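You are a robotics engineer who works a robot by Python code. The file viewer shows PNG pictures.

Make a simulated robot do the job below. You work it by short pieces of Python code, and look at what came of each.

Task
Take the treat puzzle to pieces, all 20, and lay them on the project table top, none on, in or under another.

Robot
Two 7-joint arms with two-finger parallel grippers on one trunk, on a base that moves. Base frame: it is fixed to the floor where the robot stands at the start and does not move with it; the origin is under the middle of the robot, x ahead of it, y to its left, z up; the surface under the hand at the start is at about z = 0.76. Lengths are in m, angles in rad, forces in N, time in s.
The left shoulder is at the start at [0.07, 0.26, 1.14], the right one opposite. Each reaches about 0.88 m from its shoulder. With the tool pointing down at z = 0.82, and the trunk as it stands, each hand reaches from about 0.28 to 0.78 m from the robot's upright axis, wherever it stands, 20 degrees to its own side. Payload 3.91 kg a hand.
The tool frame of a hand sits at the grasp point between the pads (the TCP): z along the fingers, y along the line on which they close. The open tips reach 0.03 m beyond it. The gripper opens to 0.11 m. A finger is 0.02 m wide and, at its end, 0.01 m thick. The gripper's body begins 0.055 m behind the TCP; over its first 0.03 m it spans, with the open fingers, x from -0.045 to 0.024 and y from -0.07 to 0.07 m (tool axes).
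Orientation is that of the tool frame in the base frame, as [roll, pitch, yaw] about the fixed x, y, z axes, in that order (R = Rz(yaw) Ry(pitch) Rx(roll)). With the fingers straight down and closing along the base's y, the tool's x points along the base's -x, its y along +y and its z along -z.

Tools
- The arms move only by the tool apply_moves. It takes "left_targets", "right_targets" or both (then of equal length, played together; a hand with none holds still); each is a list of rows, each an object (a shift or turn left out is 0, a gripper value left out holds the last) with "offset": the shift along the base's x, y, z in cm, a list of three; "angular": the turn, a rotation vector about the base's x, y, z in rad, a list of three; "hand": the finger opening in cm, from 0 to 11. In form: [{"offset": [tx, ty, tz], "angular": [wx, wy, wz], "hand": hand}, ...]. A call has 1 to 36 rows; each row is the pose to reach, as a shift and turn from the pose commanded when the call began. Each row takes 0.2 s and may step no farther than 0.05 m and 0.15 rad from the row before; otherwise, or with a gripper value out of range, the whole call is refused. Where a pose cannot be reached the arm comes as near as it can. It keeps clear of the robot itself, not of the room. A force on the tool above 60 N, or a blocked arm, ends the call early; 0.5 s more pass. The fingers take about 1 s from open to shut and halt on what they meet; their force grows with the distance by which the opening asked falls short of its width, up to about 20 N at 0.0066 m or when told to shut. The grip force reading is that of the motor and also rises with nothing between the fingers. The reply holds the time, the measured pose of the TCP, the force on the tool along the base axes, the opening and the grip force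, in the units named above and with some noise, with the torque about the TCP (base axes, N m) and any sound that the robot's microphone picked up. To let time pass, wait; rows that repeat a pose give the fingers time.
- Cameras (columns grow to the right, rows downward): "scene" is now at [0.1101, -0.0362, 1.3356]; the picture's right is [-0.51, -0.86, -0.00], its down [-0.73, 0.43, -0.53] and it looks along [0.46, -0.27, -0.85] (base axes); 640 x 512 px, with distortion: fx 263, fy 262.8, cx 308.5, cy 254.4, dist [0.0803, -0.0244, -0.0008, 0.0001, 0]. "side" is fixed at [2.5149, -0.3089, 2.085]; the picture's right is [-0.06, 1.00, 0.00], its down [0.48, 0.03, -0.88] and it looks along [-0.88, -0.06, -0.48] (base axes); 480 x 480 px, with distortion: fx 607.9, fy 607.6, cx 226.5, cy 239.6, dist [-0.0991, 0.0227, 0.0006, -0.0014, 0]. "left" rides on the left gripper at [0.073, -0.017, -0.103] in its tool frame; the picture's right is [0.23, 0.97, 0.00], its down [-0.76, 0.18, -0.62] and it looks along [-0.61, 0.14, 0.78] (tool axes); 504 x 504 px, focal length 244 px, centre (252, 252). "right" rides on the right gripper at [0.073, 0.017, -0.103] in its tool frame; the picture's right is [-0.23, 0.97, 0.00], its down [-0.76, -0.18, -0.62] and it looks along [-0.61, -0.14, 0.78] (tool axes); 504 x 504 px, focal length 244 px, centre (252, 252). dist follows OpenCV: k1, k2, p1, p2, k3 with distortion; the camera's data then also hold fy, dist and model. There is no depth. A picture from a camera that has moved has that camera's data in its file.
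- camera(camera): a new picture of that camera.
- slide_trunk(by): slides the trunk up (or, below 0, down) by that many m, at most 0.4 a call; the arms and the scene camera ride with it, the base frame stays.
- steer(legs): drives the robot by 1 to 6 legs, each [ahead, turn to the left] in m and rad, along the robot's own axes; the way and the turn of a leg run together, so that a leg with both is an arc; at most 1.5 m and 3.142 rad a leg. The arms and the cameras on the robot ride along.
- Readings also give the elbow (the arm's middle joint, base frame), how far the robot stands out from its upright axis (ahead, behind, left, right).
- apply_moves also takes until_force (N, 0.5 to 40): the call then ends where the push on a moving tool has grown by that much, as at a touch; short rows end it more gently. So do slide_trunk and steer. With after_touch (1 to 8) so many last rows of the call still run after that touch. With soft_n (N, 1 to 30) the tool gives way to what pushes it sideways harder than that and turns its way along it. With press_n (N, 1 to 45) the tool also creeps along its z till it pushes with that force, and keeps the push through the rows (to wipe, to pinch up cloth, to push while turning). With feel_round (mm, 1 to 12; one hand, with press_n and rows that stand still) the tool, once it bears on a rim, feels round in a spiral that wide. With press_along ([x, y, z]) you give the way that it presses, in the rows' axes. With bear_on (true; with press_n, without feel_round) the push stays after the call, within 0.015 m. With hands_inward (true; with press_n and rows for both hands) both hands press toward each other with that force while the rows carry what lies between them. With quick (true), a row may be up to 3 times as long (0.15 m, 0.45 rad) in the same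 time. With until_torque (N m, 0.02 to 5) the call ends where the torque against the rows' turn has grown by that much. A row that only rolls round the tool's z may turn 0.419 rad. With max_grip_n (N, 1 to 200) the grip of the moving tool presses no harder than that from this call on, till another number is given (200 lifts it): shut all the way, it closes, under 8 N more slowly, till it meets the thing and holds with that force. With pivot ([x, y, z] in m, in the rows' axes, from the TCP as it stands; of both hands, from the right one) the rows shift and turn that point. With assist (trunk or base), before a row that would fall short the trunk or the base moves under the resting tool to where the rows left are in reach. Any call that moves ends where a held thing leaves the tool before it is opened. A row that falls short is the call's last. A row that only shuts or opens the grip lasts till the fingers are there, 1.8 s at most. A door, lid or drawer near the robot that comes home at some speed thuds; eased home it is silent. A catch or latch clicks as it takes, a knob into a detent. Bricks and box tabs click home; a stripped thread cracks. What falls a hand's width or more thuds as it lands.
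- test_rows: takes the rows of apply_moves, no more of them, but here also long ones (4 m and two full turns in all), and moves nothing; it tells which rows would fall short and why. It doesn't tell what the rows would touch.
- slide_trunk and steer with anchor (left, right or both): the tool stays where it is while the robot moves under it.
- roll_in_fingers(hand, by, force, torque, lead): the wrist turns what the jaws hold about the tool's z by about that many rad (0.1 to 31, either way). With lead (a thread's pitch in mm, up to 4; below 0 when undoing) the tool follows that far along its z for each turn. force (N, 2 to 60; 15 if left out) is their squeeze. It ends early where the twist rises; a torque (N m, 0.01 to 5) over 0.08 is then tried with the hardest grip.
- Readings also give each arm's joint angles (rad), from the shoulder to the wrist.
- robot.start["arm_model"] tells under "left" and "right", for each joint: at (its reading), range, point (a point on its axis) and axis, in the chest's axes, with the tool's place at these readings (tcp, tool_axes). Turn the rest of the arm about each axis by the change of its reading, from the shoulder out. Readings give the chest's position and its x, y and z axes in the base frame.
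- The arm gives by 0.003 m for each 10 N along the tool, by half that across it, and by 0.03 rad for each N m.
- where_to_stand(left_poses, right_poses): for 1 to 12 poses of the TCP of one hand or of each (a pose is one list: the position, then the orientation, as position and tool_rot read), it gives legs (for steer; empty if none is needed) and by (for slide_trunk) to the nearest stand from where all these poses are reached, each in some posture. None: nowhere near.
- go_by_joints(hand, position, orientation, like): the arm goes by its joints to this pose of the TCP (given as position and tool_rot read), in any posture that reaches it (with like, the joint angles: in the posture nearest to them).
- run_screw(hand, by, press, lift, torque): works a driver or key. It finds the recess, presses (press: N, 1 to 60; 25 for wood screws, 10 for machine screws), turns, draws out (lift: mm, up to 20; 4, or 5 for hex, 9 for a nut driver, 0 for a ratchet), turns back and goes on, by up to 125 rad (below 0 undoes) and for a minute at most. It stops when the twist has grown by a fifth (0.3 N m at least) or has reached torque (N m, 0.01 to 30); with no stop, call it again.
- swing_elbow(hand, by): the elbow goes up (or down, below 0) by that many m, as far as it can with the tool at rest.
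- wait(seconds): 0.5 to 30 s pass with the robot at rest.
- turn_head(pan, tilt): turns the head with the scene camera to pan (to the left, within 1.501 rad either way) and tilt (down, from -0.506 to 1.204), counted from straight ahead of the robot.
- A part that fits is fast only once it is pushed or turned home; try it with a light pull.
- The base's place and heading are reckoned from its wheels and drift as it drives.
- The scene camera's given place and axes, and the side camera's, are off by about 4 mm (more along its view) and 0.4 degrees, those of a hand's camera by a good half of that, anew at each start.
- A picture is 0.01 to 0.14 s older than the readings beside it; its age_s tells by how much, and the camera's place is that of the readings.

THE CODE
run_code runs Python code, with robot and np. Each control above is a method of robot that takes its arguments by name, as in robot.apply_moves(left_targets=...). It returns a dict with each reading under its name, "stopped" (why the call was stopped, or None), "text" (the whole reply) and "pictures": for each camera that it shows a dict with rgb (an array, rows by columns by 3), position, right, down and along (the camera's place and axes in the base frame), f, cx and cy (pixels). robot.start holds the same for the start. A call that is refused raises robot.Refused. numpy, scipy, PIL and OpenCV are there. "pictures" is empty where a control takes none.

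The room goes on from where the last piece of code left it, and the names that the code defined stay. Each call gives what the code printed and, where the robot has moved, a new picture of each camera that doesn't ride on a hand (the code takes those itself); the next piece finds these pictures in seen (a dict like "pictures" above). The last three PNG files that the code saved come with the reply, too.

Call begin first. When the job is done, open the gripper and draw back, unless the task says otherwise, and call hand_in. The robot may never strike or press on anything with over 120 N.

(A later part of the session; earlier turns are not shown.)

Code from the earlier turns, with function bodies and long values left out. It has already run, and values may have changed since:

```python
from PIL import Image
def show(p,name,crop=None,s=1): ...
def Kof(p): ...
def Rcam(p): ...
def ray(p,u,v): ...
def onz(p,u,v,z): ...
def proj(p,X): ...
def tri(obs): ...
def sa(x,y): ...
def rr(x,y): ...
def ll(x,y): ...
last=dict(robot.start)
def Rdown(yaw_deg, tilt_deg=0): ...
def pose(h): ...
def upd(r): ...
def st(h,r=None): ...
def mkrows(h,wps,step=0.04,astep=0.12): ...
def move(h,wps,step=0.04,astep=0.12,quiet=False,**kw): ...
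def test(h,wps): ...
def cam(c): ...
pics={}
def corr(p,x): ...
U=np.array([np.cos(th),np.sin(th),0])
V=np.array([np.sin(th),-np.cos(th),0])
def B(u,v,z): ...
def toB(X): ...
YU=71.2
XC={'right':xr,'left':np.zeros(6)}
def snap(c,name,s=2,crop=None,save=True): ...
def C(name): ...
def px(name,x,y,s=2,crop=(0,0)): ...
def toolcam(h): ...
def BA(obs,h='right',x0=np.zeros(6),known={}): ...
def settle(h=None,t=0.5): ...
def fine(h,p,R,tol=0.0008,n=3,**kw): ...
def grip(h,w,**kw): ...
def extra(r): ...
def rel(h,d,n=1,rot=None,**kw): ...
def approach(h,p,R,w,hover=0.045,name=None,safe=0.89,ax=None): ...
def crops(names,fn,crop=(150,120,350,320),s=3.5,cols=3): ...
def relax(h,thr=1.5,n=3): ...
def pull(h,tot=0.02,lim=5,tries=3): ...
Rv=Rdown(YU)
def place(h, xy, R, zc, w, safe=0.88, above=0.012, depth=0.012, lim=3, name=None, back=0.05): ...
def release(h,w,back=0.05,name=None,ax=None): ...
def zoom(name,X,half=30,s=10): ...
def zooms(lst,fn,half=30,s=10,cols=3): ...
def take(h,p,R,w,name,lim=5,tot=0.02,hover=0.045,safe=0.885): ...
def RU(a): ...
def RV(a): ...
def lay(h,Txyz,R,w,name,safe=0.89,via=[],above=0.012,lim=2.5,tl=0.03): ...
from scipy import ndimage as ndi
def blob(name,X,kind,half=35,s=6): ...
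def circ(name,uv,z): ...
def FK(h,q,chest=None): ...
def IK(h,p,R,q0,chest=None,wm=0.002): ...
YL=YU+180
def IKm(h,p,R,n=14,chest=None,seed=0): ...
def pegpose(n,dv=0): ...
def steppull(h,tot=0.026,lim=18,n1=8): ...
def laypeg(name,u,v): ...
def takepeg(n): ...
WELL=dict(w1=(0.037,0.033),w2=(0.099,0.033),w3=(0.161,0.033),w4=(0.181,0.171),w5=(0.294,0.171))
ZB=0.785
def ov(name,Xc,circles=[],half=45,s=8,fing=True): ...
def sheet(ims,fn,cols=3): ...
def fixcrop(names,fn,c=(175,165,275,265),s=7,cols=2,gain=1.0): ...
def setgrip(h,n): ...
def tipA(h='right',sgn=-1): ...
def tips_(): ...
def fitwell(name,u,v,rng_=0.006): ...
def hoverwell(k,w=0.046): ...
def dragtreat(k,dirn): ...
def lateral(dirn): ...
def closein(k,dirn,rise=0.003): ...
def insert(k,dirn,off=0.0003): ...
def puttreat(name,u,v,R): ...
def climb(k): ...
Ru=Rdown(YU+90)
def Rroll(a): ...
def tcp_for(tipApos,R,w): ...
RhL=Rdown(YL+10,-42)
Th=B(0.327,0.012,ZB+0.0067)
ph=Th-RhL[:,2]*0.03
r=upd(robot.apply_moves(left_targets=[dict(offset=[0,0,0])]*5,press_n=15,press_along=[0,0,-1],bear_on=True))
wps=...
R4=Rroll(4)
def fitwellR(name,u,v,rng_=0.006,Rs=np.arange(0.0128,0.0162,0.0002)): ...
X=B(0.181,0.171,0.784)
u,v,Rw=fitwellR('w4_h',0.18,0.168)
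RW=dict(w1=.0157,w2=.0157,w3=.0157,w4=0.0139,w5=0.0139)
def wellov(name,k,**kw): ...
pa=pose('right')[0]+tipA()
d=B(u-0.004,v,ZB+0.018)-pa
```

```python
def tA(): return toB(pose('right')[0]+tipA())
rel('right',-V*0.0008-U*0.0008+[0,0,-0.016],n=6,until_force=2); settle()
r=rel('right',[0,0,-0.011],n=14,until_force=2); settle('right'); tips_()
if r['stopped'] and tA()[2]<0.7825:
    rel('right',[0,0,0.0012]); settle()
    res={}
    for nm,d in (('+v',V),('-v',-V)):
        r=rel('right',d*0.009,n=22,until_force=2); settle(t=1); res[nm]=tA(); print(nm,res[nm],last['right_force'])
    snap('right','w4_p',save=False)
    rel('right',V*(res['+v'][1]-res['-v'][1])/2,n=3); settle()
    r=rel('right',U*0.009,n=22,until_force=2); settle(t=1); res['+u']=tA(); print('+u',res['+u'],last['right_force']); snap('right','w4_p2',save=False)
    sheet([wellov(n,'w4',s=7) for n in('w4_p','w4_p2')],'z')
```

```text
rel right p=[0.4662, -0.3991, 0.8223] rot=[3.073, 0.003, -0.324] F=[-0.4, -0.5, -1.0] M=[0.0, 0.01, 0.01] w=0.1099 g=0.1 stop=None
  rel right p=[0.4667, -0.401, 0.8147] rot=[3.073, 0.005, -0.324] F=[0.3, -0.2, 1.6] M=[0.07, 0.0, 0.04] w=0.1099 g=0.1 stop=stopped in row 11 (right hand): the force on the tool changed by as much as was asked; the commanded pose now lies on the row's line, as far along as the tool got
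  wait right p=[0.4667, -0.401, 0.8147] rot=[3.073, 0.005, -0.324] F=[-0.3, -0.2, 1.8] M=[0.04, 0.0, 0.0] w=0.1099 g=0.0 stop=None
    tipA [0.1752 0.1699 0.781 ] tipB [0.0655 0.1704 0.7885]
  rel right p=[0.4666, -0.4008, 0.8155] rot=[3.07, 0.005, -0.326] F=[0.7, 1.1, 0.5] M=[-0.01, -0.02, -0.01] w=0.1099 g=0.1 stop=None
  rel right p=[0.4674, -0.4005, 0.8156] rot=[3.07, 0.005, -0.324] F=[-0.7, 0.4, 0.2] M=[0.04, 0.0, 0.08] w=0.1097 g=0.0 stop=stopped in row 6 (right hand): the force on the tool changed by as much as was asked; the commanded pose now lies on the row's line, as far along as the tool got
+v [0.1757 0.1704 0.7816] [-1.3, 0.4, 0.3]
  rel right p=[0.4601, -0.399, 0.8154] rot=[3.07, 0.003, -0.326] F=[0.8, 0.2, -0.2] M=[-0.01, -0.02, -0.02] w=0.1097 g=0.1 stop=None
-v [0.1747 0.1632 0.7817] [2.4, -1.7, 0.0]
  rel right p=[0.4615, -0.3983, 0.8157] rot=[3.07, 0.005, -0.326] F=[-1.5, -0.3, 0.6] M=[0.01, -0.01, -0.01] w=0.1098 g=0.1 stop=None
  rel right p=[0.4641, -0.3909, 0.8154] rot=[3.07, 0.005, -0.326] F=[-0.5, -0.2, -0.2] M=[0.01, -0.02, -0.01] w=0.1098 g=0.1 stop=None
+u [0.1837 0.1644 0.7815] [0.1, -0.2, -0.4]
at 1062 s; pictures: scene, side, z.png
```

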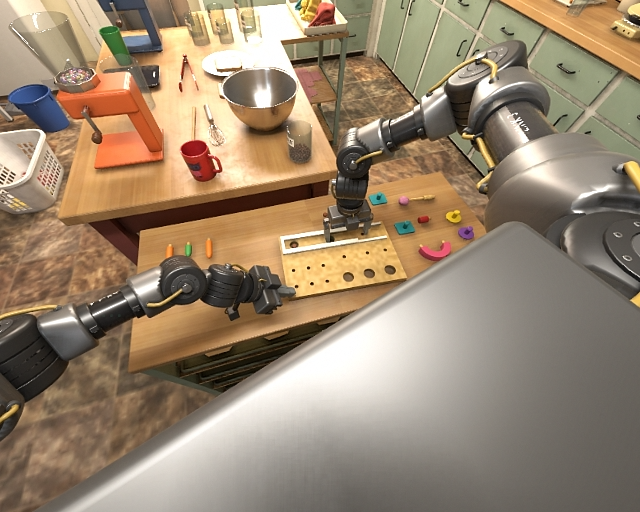

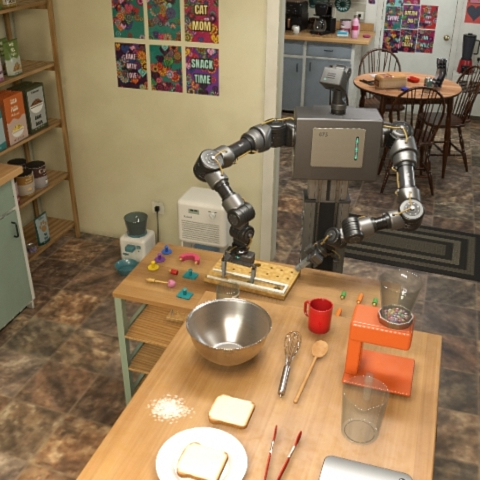

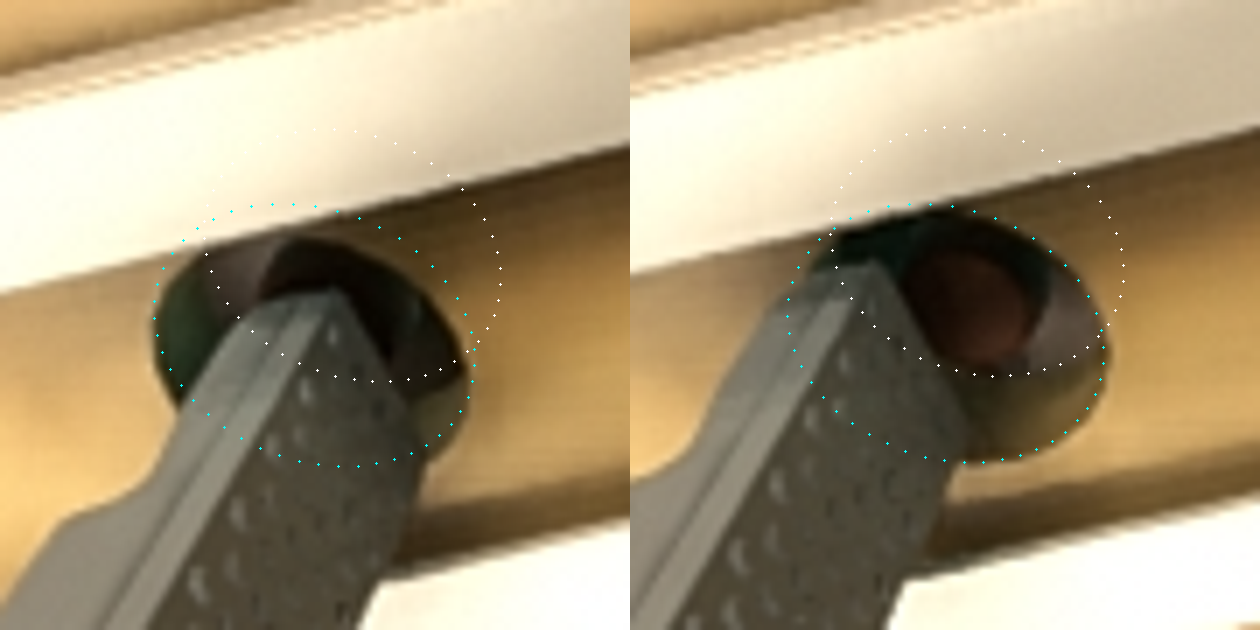

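```python
r=rel('right',V*0.001); 
r=rel('right',U*0.005,n=14,until_force=2); settle(t=1); print('+u',tA(),last['right_force']); snap('right','w4_p3',save=False)
print(fitwellR('w4_p3',*WELL['w4'],0.004,Rs=[0.0138]))
sheet([wellov(n,'w4',s=7) for n in('w4_p2','w4_p3')],'z')
```

```text
rel right p=[0.4655, -0.3908, 0.8158] rot=[3.07, 0.005, -0.326] F=[-1.7, -0.7, 0.2] M=[-0.01, 0.03, 0.08] w=0.1096 g=0.0 stop=None
  rel right p=[0.4657, -0.3908, 0.8163] rot=[3.066, 0.001, -0.325] F=[-1.2, -2.2, -1.0] M=[-0.06, 0.07, 0.07] w=0.1097 g=0.0 stop=stopped in row 4 (right hand): the force on the tool changed by as much as was asked; the commanded pose now lies on the row's line, as far along as the tool got
+u [0.1842 0.1653 0.782 ] [0.9, -0.4, 0.5]
(np.float64(0.1807), np.float64(0.16585), 0.0138)
at 1065 s; pictures: scene, side, z.png
```

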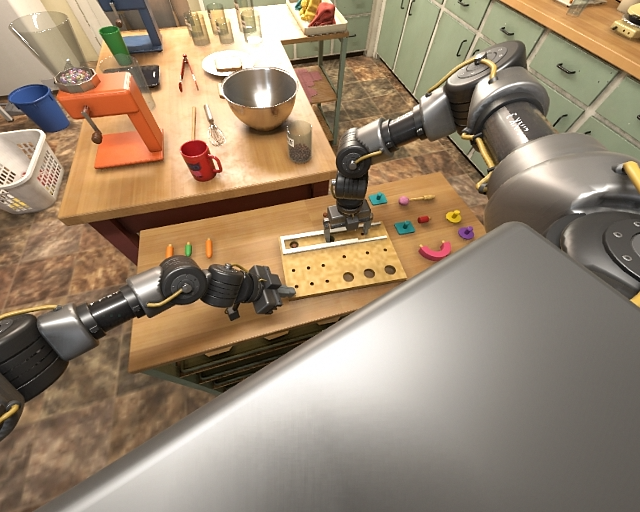

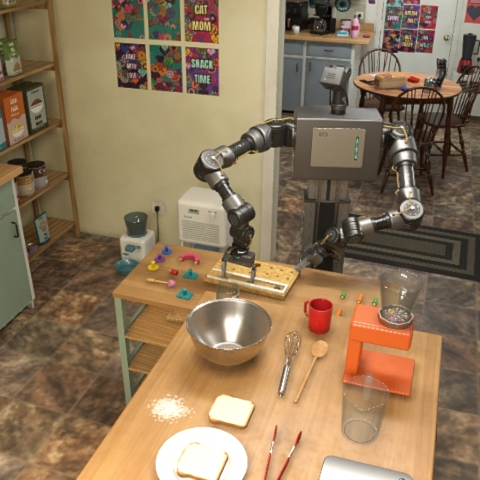

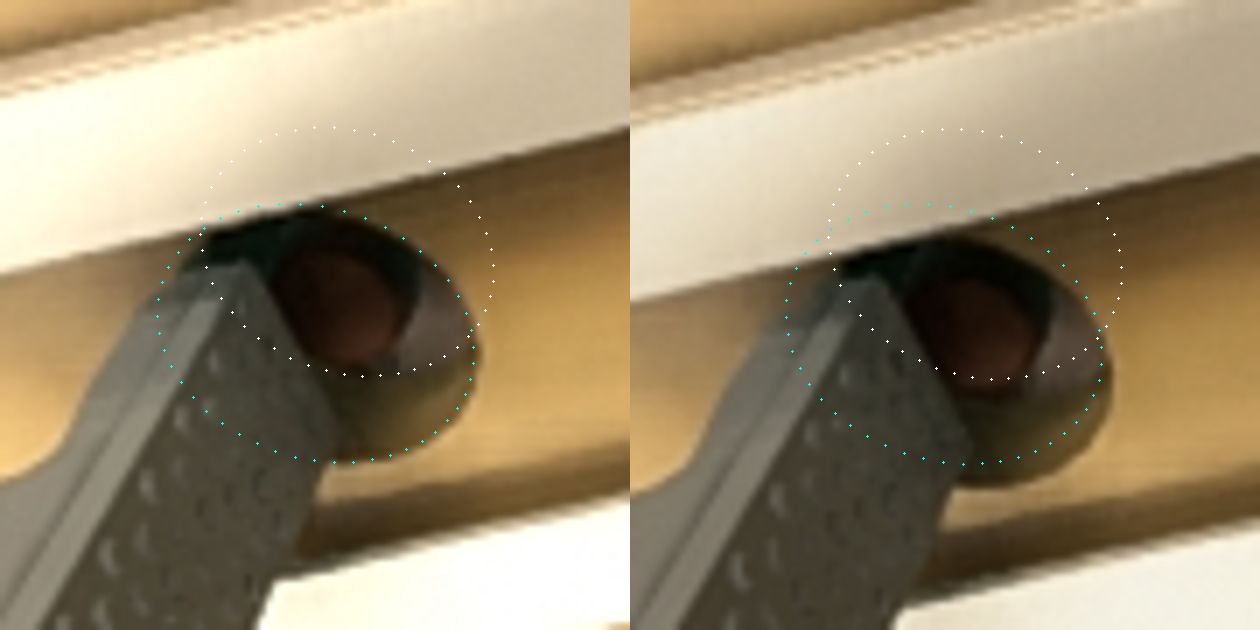

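```python
WELL['w4']=(0.1807,0.1668)
rel('right',-U*0.0055+V*0.0008,n=4); settle()
r=rel('right',[0,0,-0.004],n=8,until_force=2); settle('right'); tips_()
r=rel('right',-U*0.008,n=12,until_force=4); settle('right'); tips_()
rel('right',[0,0,0.0025],n=2); settle(); snap('right','w4_d',save=False)
rel('right',U*0.0108,n=6,rot=-V*np.radians(4.8),pivot=[float(x) for x in tipA()],until_force=3); settle('right'); tips_(); snap('right','w4_d2',save=False)
print(fitwellR('w4_d2',*WELL['w4'],0.004,Rs=[0.0138]))
sheet([wellov(n,'w4',s=7) for n in('w4_d','w4_d2')],'z')
```

```text
rel right p=[0.4649, -0.3968, 0.8159] rot=[3.069, 0.002, -0.327] F=[0.3, -0.2, 0.1] M=[-0.01, 0.01, 0.0] w=0.1101 g=0.0 stop=None
  rel right p=[0.4645, -0.3958, 0.815] rot=[3.069, 0.002, -0.327] F=[0.2, 0.6, -0.5] M=[0.01, -0.02, 0.01] w=0.1101 g=0.1 stop=stopped in row 6 (right hand): the force on the tool changed by as much as was asked; the commanded pose now lies on the row's line, as far along as the tool got
  wait right p=[0.4653, -0.3972, 0.8127] rot=[3.069, 0.002, -0.327] F=[0.2, 0.2, 0.2] M=[0.01, -0.02, 0.0] w=0.1101 g=0.0 stop=None
    tipA [0.1783 0.1677 0.7788] tipB [0.0685 0.1678 0.7868]
  rel right p=[0.4618, -0.4063, 0.8151] rot=[3.069, 0.002, -0.327] F=[-0.4, 0.7, 1.1] M=[0.06, -0.02, 0.03] w=0.1099 g=0.1 stop=None
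  wait right p=[0.4618, -0.4062, 0.815] rot=[3.07, 0.001, -0.327] F=[-0.1, 0.0, 0.4] M=[0.06, 0.03, 0.03] w=0.1099 g=0.1 stop=None
    tipA [0.1686 0.1673 0.7811] tipB [0.059  0.1674 0.789 ]
  rel right p=[0.4625, -0.4035, 0.8182] rot=[3.069, 0.002, -0.327] F=[-0.2, 0.4, -1.5] M=[0.0, -0.01, 0.02] w=0.11 g=0.1 stop=None
  rel right p=[0.4659, -0.3901, 0.8216] rot=[2.985, 0.0, -0.326] F=[0.1, -0.5, -0.8] M=[0.02, -0.01, 0.01] w=0.11 g=0.1 stop=None
  wait right p=[0.4659, -0.39, 0.8215] rot=[2.985, 0.0, -0.326] F=[0.2, 0.7, -0.2] M=[0.03, 0.01, -0.02] w=0.11 g=0.0 stop=None
    tipA [0.1822 0.1659 0.7833] tipB [0.0736 0.1662 0.8004]
(np.float64(0.18125), np.float64(0.16615), 0.0138)
at 1075 s; pictures: scene, side, z.png
```

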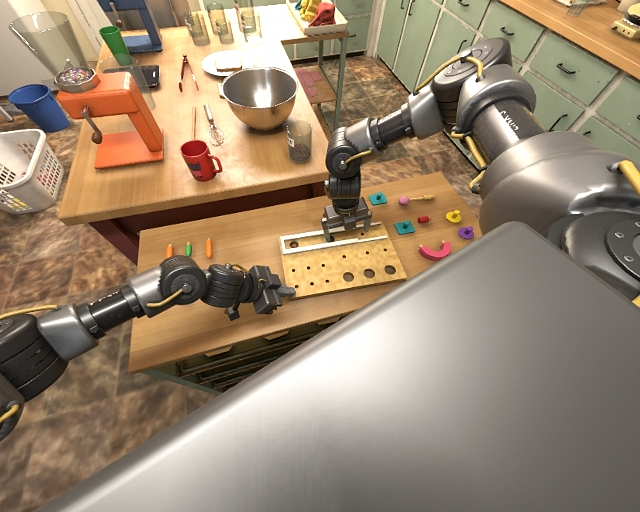

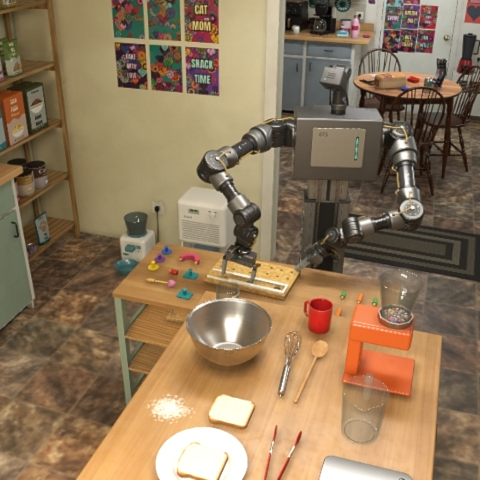

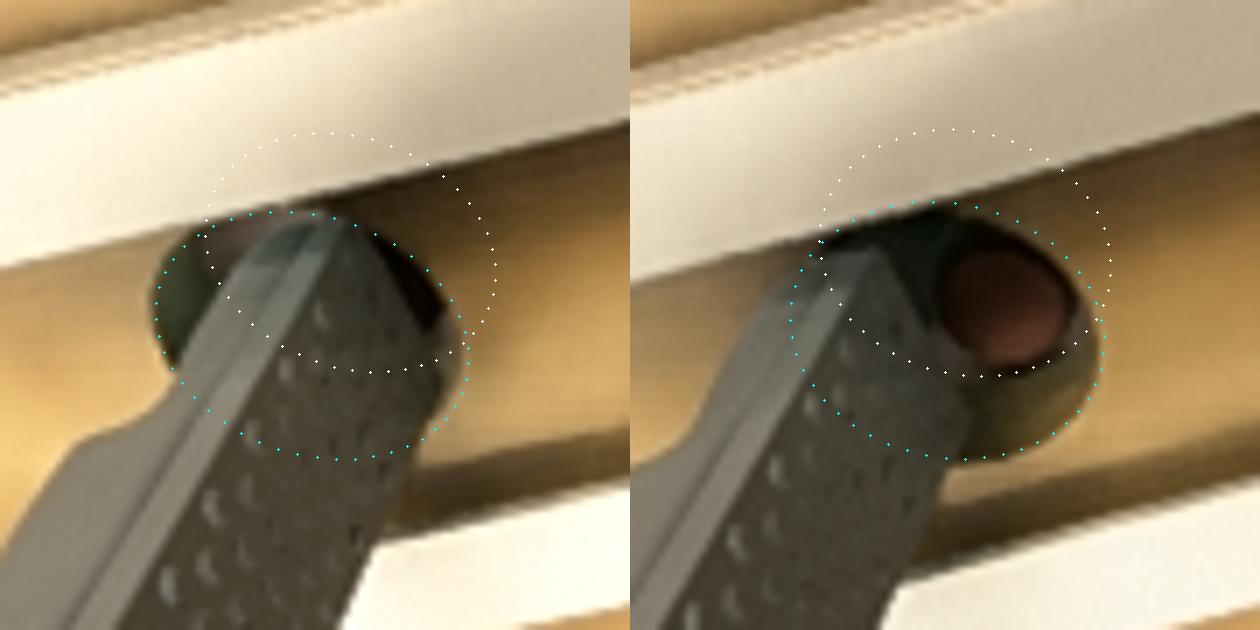

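```python
def cropbox(name,k,half=45):
    u,v=WELL[k]; uv=proj(C(name),B(u,v,ZB-0.003))[0]; return (int(uv[0])-half,int(uv[1])-half)
c=cropbox('w4_d2','w4'); X=toB(onz(*px('w4_d2',373,306,s=7,crop=c),0.780)); print(X, X[:2]-np.array([0.18125,0.16615]))
for a in ((243,243),(338,408)):
    o=px('w4_d2',*a,s=7,crop=c); print('pad corner',toB(onz(*o,0.7833+0.002)))
```

```text
[0.1765 0.1658 0.78  ] [-0.0048 -0.0004]
pad corner [0.1828 0.1779 0.7853]
pad corner [0.1824 0.1591 0.7853]
at 1075 s; pictures: none, as the robot has not moved
```

```python
rel('right',U*0.0016-V*0.0005,n=2,until_force=2.5); settle(); tips_()
r=rel('right',[0,0,-0.0062],n=12,until_force=2); settle('right'); tips_(); snap('right','w4_i1',save=False)
names=['w4_i1']
if tA()[2]<0.7792:
    r=rel('right',-U*0.005,n=14,until_force=2); settle('right'); tips_(); snap('right','w4_i2',save=False); names.append('w4_i2')
sheet([wellov(n,'w4',s=7) for n in names],'z')
```

```text
rel right p=[0.4662, -0.3895, 0.8217] rot=[2.984, -0.001, -0.328] F=[-0.3, 0.0, 0.2] M=[0.0, 0.01, -0.01] w=0.11 g=0.2 stop=None
    tipA [0.1829 0.1661 0.7836] tipB [0.0743 0.1664 0.8007]
  rel right p=[0.4661, -0.3887, 0.8146] rot=[2.985, 0.0, -0.325] F=[0.4, -0.6, 0.2] M=[0.03, -0.04, -0.01] w=0.1098 g=0.1 stop=None
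  wait right p=[0.4661, -0.3887, 0.8146] rot=[2.985, 0.0, -0.325] F=[-1.3, -0.1, -0.3] M=[0.0, 0.02, -0.02] w=0.1099 g=0.0 stop=None
    tipA [0.1835 0.1656 0.7764] tipB [0.0749 0.166  0.7935]
  rel right p=[0.4649, -0.3919, 0.8145] rot=[2.987, 0.0, -0.325] F=[-0.1, 0.5, -0.2] M=[-0.02, -0.03, 0.04] w=0.1101 g=0.0 stop=stopped in row 9 (right hand): the force on the tool changed by as much as was asked; the commanded pose now lies on the row's line, as far along as the tool got
  wait right p=[0.4649, -0.3919, 0.8145] rot=[2.985, 0.0, -0.325] F=[-0.4, 0.8, -1.1] M=[0.05, -0.03, 0.04] w=0.1101 g=0.5 stop=None
    tipA [0.1802 0.1655 0.7763] tipB [0.0714 0.1659 0.7935]
at 1083 s; pictures: scene, side, z.png
```

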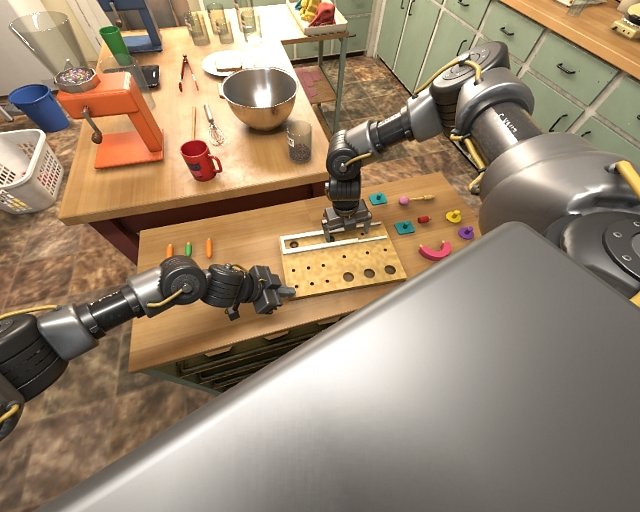

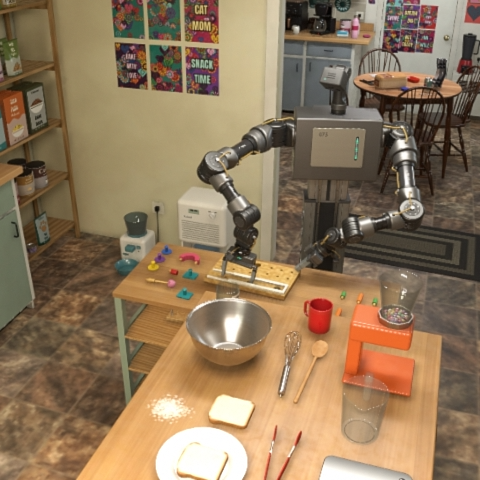

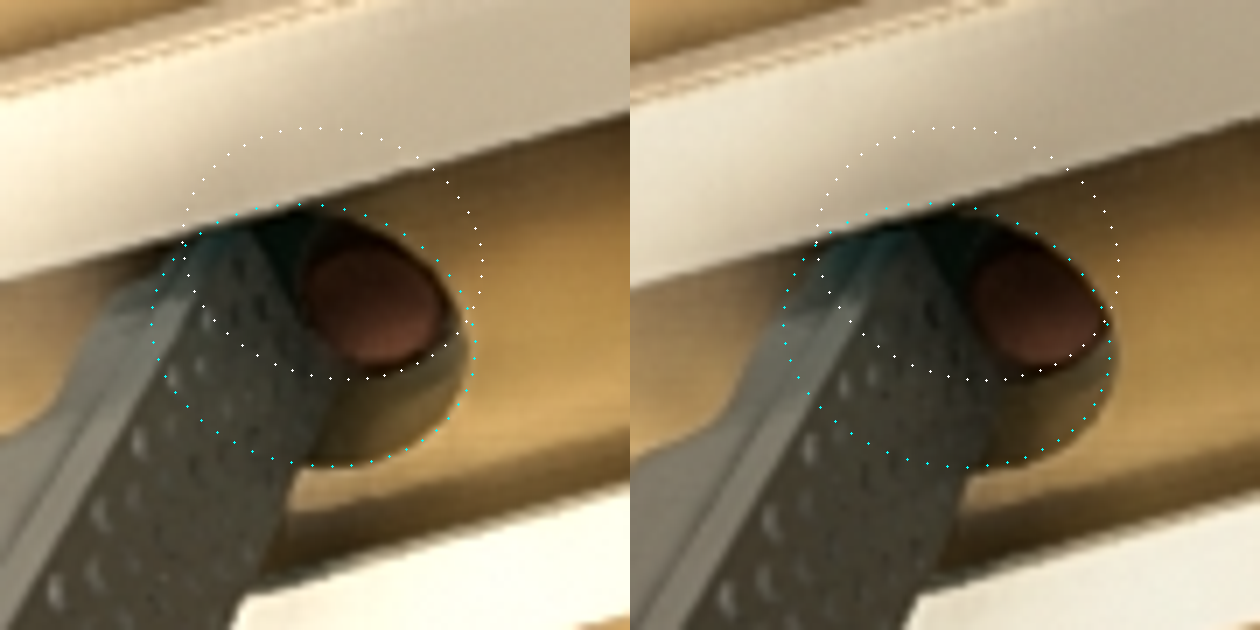

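```python
rel('right',U*0.0009); settle()
r=rel('right',[0,0,-0.008],n=16,until_force=2); settle('right'); tips_(); snap('right','w4_i3',save=False)
if tA()[2]<0.773:
    names=climb('w4')
    fixcrop(['w4_i3']+names,'z',c=(125,185,225,265),gain=1.6,s=5,cols=3)
```

```text
rel right p=[0.4663, -0.3906, 0.8153] rot=[2.985, 0.0, -0.325] F=[0.5, -0.2, -0.6] M=[-0.02, -0.02, 0.02] w=0.11 g=0.1 stop=None
  rel right p=[0.4652, -0.3907, 0.8093] rot=[2.986, 0.001, -0.327] F=[0.3, -0.6, 1.2] M=[0.01, -0.06, -0.06] w=0.1098 g=0.1 stop=stopped in row 14 (right hand): the force on the tool changed by as much as was asked; the commanded pose now lies on the row's line, as far along as the tool got
  wait right p=[0.4651, -0.3906, 0.8093] rot=[2.987, 0.001, -0.327] F=[-0.1, -0.6, 1.0] M=[0.01, -0.03, -0.02] w=0.1098 g=0.1 stop=None
    tipA [0.1814 0.1654 0.7712] tipB [0.0729 0.1655 0.7881]
  grip right p=[0.4666, -0.3876, 0.81] rot=[2.987, -0.001, -0.326] F=[1.1, 5.2, -0.6] M=[0.19, -0.05, 0.02] w=0.101 g=2.6 stop=None
  wait right p=[0.4665, -0.3876, 0.81] rot=[2.987, -0.001, -0.324] F=[1.0, 5.3, 0.0] M=[0.13, -0.05, -0.01] w=0.101 g=2.8 stop=None
  rel right p=[0.4667, -0.3885, 0.8136] rot=[2.986, -0.001, -0.324] F=[1.6, 4.0, -1.1] M=[0.14, 0.0, 0.01] w=0.1007 g=2.5 stop=None
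  wait right p=[0.4667, -0.3884, 0.8136] rot=[2.986, -0.001, -0.324] F=[0.9, 3.9, -1.4] M=[0.11, -0.05, 0.02] w=0.1007 g=2.2 stop=None
    tipA [0.1794 0.1661 0.7762] tipB [0.08   0.1665 0.7918]
  rel right p=[0.469, -0.3879, 0.8164] rot=[2.987, -0.001, -0.324] F=[1.8, 6.3, -1.8] M=[0.12, -0.08, 0.0] w=0.1013 g=3.3 stop=None
  wait right p=[0.4689, -0.3879, 0.8167] rot=[2.987, -0.001, -0.324] F=[1.8, 5.3, -0.8] M=[0.13, -0.06, 0.0] w=0.1009 g=2.5 stop=None
    tipA [0.1808 0.168  0.7793] tipB [0.0811 0.1684 0.7948]
  rel right p=[0.4672, -0.3874, 0.8224] rot=[2.987, -0.003, -0.324] F=[2.1, 6.0, -0.4] M=[0.19, -0.05, -0.02] w=0.1013 g=3.6 stop=None
  wait right p=[0.4672, -0.3875, 0.8225] rot=[2.987, -0.003, -0.326] F=[1.6, 5.8, 0.4] M=[0.22, -0.11, 0.02] w=0.1013 g=3.1 stop=None
    tipA [0.1808 0.1665 0.7851] tipB [0.0807 0.1666 0.8007]
at 1107 s; pictures: scene, side, z.png
```

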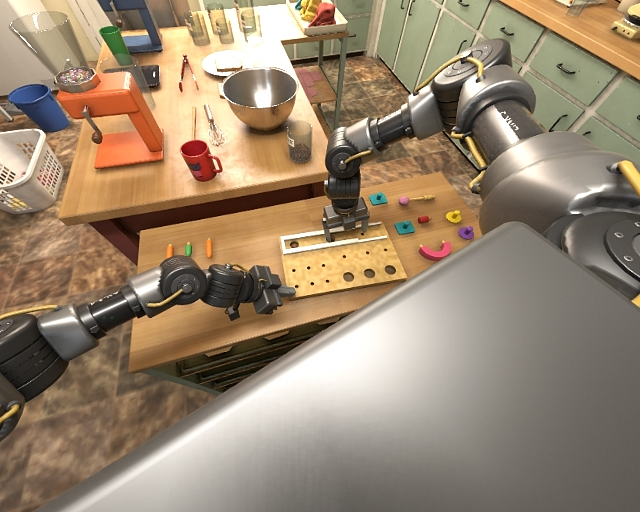

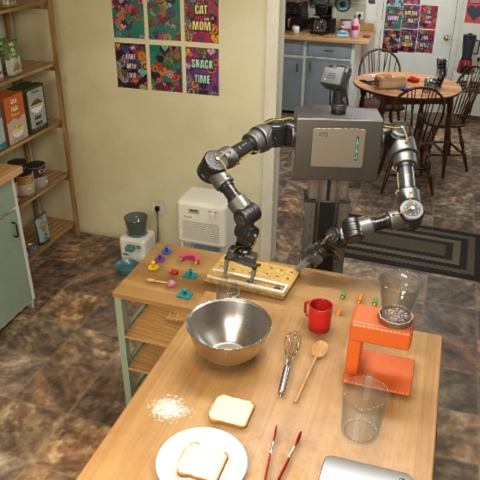

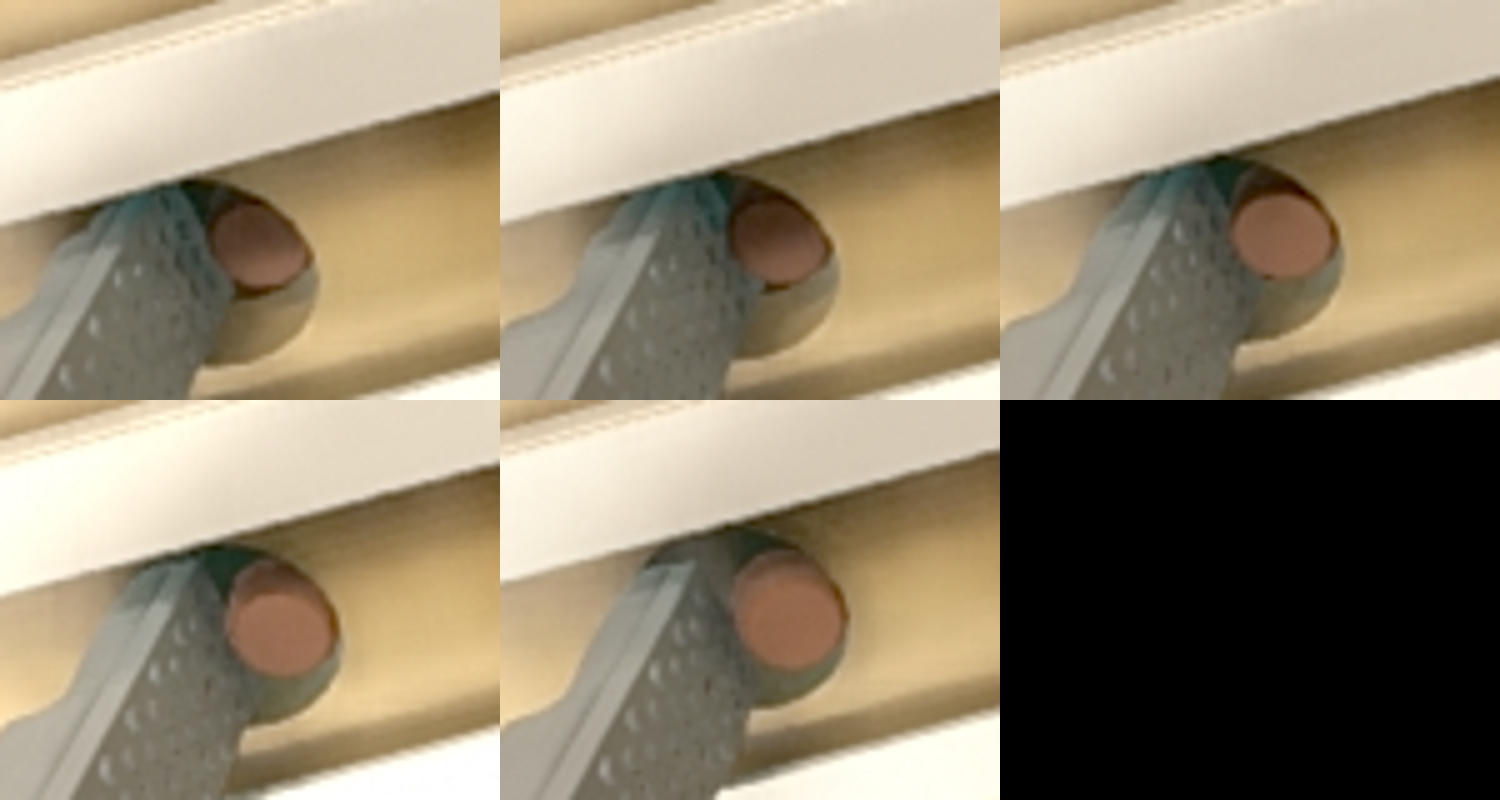

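```python
rel('right',[0,0,-0.002],n=8); settle(t=1); tips_(); snap('right','k0',save=False)
names=['k0']
def longshift(k,wend=0.036):
    names=[]
    for i in range(10):
        w=last['right_grip_width']; p,R=pose('right'); dA=-R[:,1]
        if w<wend+0.003: break
        s=min(0.005,(w-wend)/2)
        r=upd(robot.apply_moves(right_targets=[dict(offset=[float(x) for x in dA*s*100*j/36]) for j in range(1,37)])); extra(r); settle(t=0.7)
        print(last['right_grip_width'],last['right_force'],tA()); snap('right',f'{k}_s{i}',save=False); names.append(f'{k}_s{i}')
        if last['right_grip_width']<w-2*s-0.006: print('LOST?'); break
    return names
names+=longshift('w4')
def follow(names,fn,s=4,cols=4):
    ims=[]
    for n in names:
        q=corr(toolcam('right'),XC['right']); uv=proj(q,[0,-pics[n]['w']/2+0.006,0.027])[0]; c=(int(uv[0])-42,int(uv[1])-40,int(uv[0])+48,int(uv[1])+40)
        ims.append(Image.fromarray((255*(pics[n]['rgb']/255.)**(1/1.3)).astype(np.uint8)).crop(c).resize((90*s,80*s),Image.BICUBIC))
    sheet(ims,fn,cols)
follow(names,'z')
```

```text
rel right p=[0.4667, -0.3878, 0.8203] rot=[2.987, -0.001, -0.324] F=[1.8, 4.9, -0.5] M=[0.16, -0.06, 0.0] w=0.101 g=3.0 stop=None
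    tipA [0.1802 0.1659 0.7829] tipB [0.0804 0.1663 0.7984]
0.0894 [1.7, 6.9, 0.4] [0.1794 0.1661 0.7825]
0.0817 [2.2, 5.8, -0.4] [0.1803 0.1674 0.7819]
0.0725 [1.7, 3.7, -0.9] [0.1796 0.1652 0.7805]
0.0615 [2.4, 4.5, -0.7] [0.181  0.1665 0.7834]
0.0532 [1.3, 4.9, -0.9] [0.1796 0.1662 0.7815]
0.0434 [0.9, 3.4, 0.5] [0.1797 0.1664 0.7834]
0.0345 [1.4, 4.9, -0.3] [0.1803 0.1672 0.7807]
at 1178 s; pictures: scene, side, z.png
```

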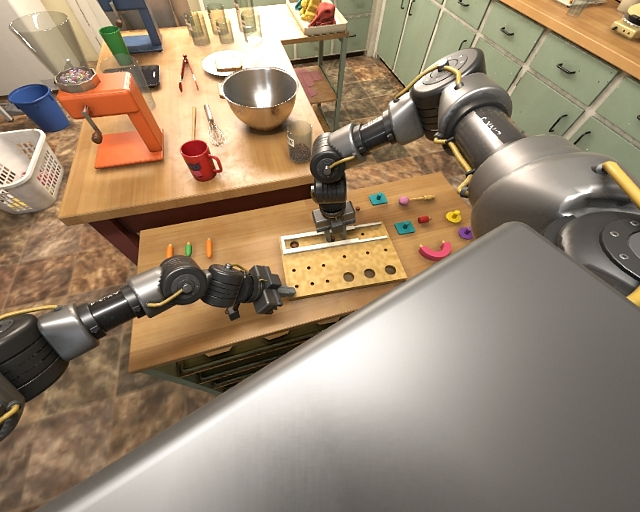

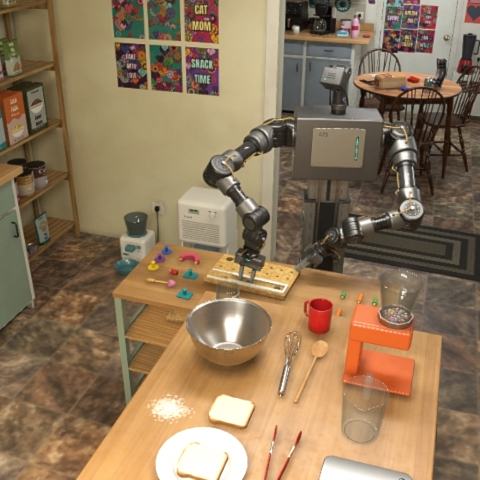

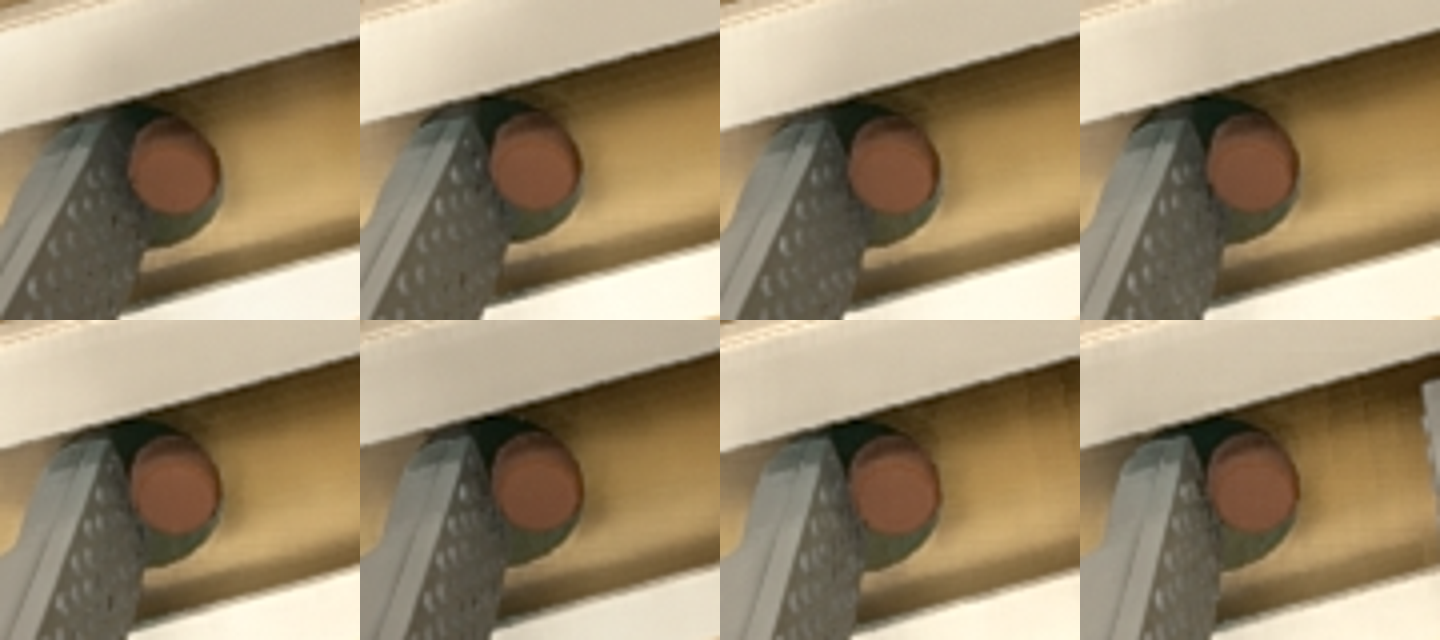

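```python
ok,names=closein('w4',-U,rise=0.002); print(ok)
if ok: rel('right',[0,0,0.016],n=16); settle('right',t=1); snap('right','w4_up',save=False); names.append('w4_up')
follow(names,'z',s=5,cols=3)
```

```text
rel right p=[0.4781, -0.3529, 0.8156] rot=[2.989, -0.004, -0.328] F=[1.8, 4.2, -0.3] M=[0.14, -0.03, 0.03] w=0.0265 g=1.7 stop=None
  wait right p=[0.4781, -0.3529, 0.8156] rot=[2.989, -0.004, -0.328] F=[1.8, 4.3, -0.5] M=[0.09, -0.02, -0.03] w=0.0265 g=2.3 stop=None
    tipA [0.1802 0.1658 0.7839] tipB [0.154  0.1657 0.788 ]
  rel right p=[0.4805, -0.3497, 0.8142] rot=[2.99, 0.004, -0.325] F=[0.3, 4.2, -0.8] M=[0.15, -0.05, -0.01] w=0.0178 g=1.9 stop=None
  wait right p=[0.4805, -0.3497, 0.8142] rot=[2.99, 0.004, -0.325] F=[2.0, 3.0, 0.0] M=[0.11, -0.02, 0.01] w=0.0178 g=1.9 stop=None
    tipA [0.1797 0.1667 0.7832] tipB [0.1621 0.1668 0.7859]
  rel right p=[0.4807, -0.347, 0.8145] rot=[2.991, 0.002, -0.323] F=[1.4, 2.8, -0.6] M=[0.11, -0.03, -0.01] w=0.0145 g=2.4 stop=None
  wait right p=[0.4808, -0.347, 0.8144] rot=[2.99, 0.002, -0.323] F=[0.2, 1.8, 0.0] M=[0.09, -0.05, -0.01] w=0.0145 g=2.0 stop=None
    tipA [0.1807 0.1662 0.7836] tipB [0.1664 0.1663 0.7858]
  rel right p=[0.4806, -0.3466, 0.8142] rot=[2.988, 0.004, -0.322] F=[0.9, 0.1, 0.1] M=[-0.01, -0.02, -0.02] w=0.0145 g=1.8 stop=None
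  wait right p=[0.4807, -0.3466, 0.8142] rot=[2.988, 0.004, -0.322] F=[0.1, -0.1, 0.1] M=[0.01, 0.0, 0.01] w=0.0145 g=2.2 stop=None
    tipA [0.181  0.1659 0.7834] tipB [0.1667 0.166  0.7857]
True
  rel right p=[0.4817, -0.3472, 0.8297] rot=[2.988, 0.002, -0.322] F=[-0.7, 0.6, 0.5] M=[0.02, -0.02, -0.03] w=0.0145 g=1.9 stop=None
  wait right p=[0.4817, -0.3472, 0.8297] rot=[2.988, 0.004, -0.322] F=[-0.4, -0.5, 0.0] M=[0.0, 0.0, -0.03] w=0.0145 g=1.9 stop=None
at 1210 s; pictures: scene, side, z.png
```

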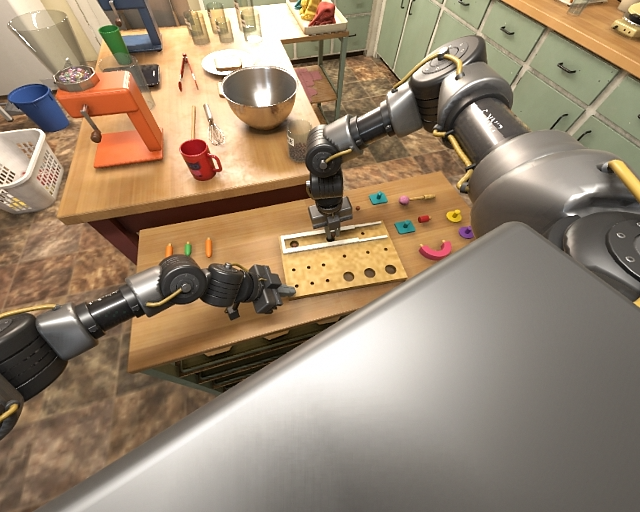

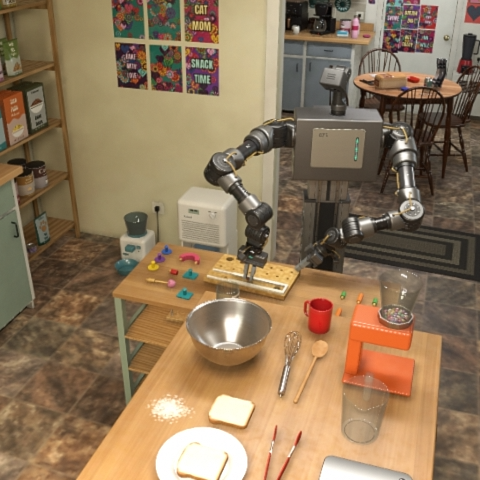

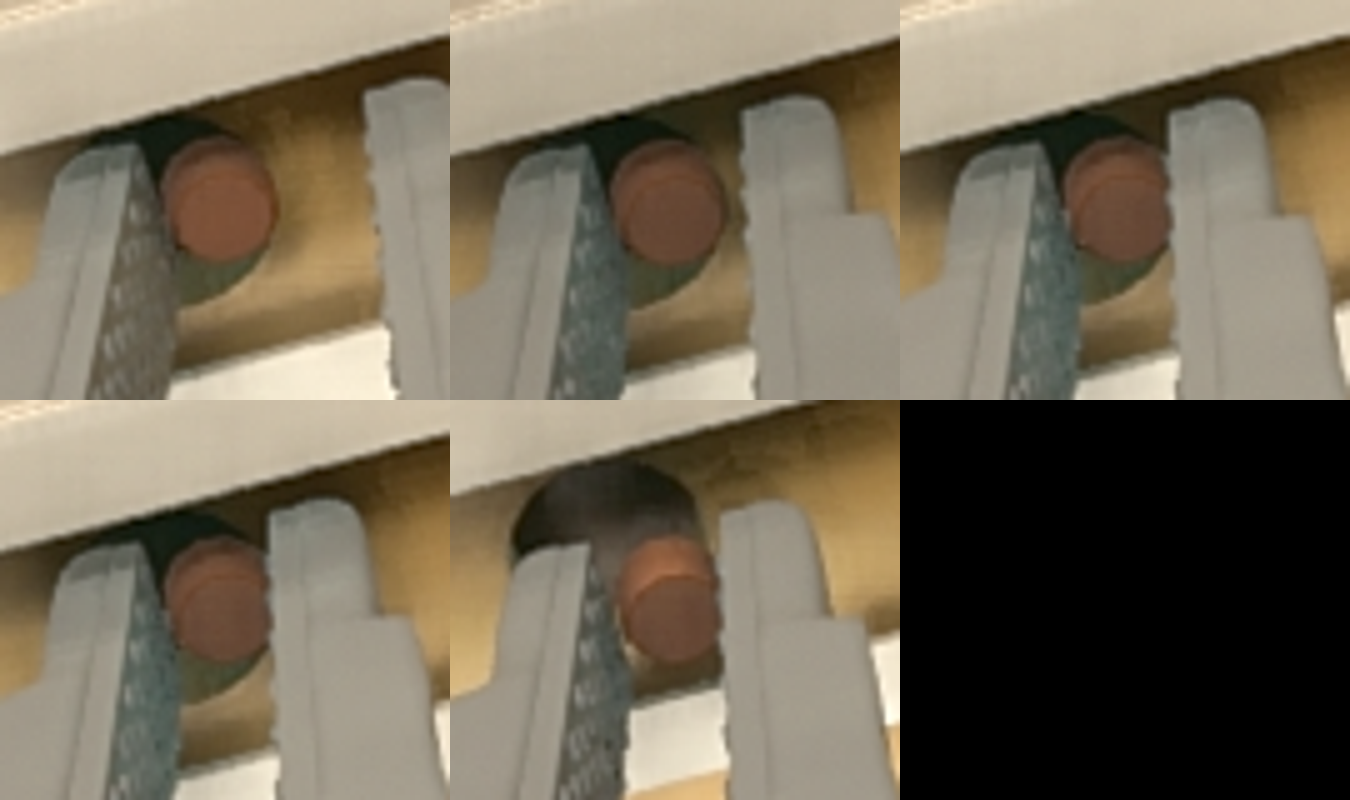

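```python
S0=robot.start['pictures']['scene']; S1=seen['scene']
X,res=tri([(S0,346,135),(C('w1'),58/2,484/2)]); print(X,toB(X),res)
for uv in((346,135),(18,181),(180,159)): print(toB(onz(S0,*uv,X[2])))
```

```text
[ 0.6696 -0.5002  0.8551] [0.0939 0.3944 0.8551] [1.3, 1.3]
[0.093  0.3967 0.8551]
[0.9385 0.3675 0.8551]
[0.5656 0.384  0.8551]
at 1210 s; pictures: none, as the robot has not moved
```

```python
puttreat('t4',0.235,0.26,RU(10)@Rv)
rel('right',[0,0,0.04],n=3)
u,v=WELL['w5']=(0.2945,0.168)
wps=[(B(0.23,0.15,0.90),Rv),(tcp_for(B(u,v-0.02,0.87),R4,0.11),R4,0.11),(tcp_for(B(u-0.004,v-0.012,0.815),R4,0.11),R4)]
print(test('right',wps))
move('right',wps,step=0.025,astep=0.1); settle(t=1); snap('right','w5_h',save=False)
f=fitwellR('w5_h',u,v,0.006,Rs=[0.0138]); print(f); WELL['w5']=f[:2]; tips_()
sheet([wellov('w5_h','w5',s=7)],'z')
```

```text
every row is in reach
right p=[0.5917, -0.3243, 0.8003] rot=[2.968, -0.003, -1.903] F=[-0.3, -0.1, 0.1] M=[0.0, -0.02, -0.02] w=0.0145 g=2.4 stop=None
right p=[0.5922, -0.3246, 0.7942] rot=[2.962, 0.0, -1.903] F=[-0.5, -0.8, 0.2] M=[0.0, -0.01, 0.0] w=0.0145 g=2.7 stop=stopped in row 13 (right hand): the force on the tool changed by as much as was asked; the commanded pose now lies on the row's line, as far along as the tool got
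  wait right p=[0.5922, -0.3245, 0.7941] rot=[2.962, 0.0, -1.903] F=[0.2, -0.4, -0.7] M=[-0.02, 0.03, -0.02] w=0.0145 g=1.9 stop=None
dz 0.0012557674096338456
  rel right p=[0.5934, -0.3246, 0.7944] rot=[2.962, 0.0, -1.903] F=[-0.5, -0.6, 0.4] M=[0.0, 0.0, 0.01] w=0.0145 g=2.4 stop=None
  grip right p=[0.5929, -0.3245, 0.794] rot=[2.962, 0.0, -1.903] F=[-0.3, 0.0, -0.2] M=[0.01, 0.01, 0.0] w=0.0223 g=0.0 stop=None
  rel right p=[0.5928, -0.3252, 0.8337] rot=[2.964, 0.001, -1.902] F=[-0.1, 0.4, -0.1] M=[-0.01, 0.02, 0.0] w=0.0223 g=0.0 stop=None
  rel right p=[0.593, -0.3241, 0.8729] rot=[2.961, -0.001, -1.902] F=[-0.7, 0.5, 0.4] M=[-0.03, -0.01, -0.01] w=0.0223 g=0.0 stop=None
every row is in reach
right p=[0.4902, -0.2881, 0.8499] rot=[3.072, -0.001, -0.328] F=[0.2, 0.1, -0.1] M=[-0.01, -0.04, 0.02] w=0.11 g=0.1 stop=None
(np.float64(0.2952), np.float64(0.16985000000000003), 0.0138)
    tipA [0.2896 0.1563 0.8163] tipB [0.1798 0.1563 0.824 ]
at 1232 s; pictures: scene, side, zp.png, z.png
```

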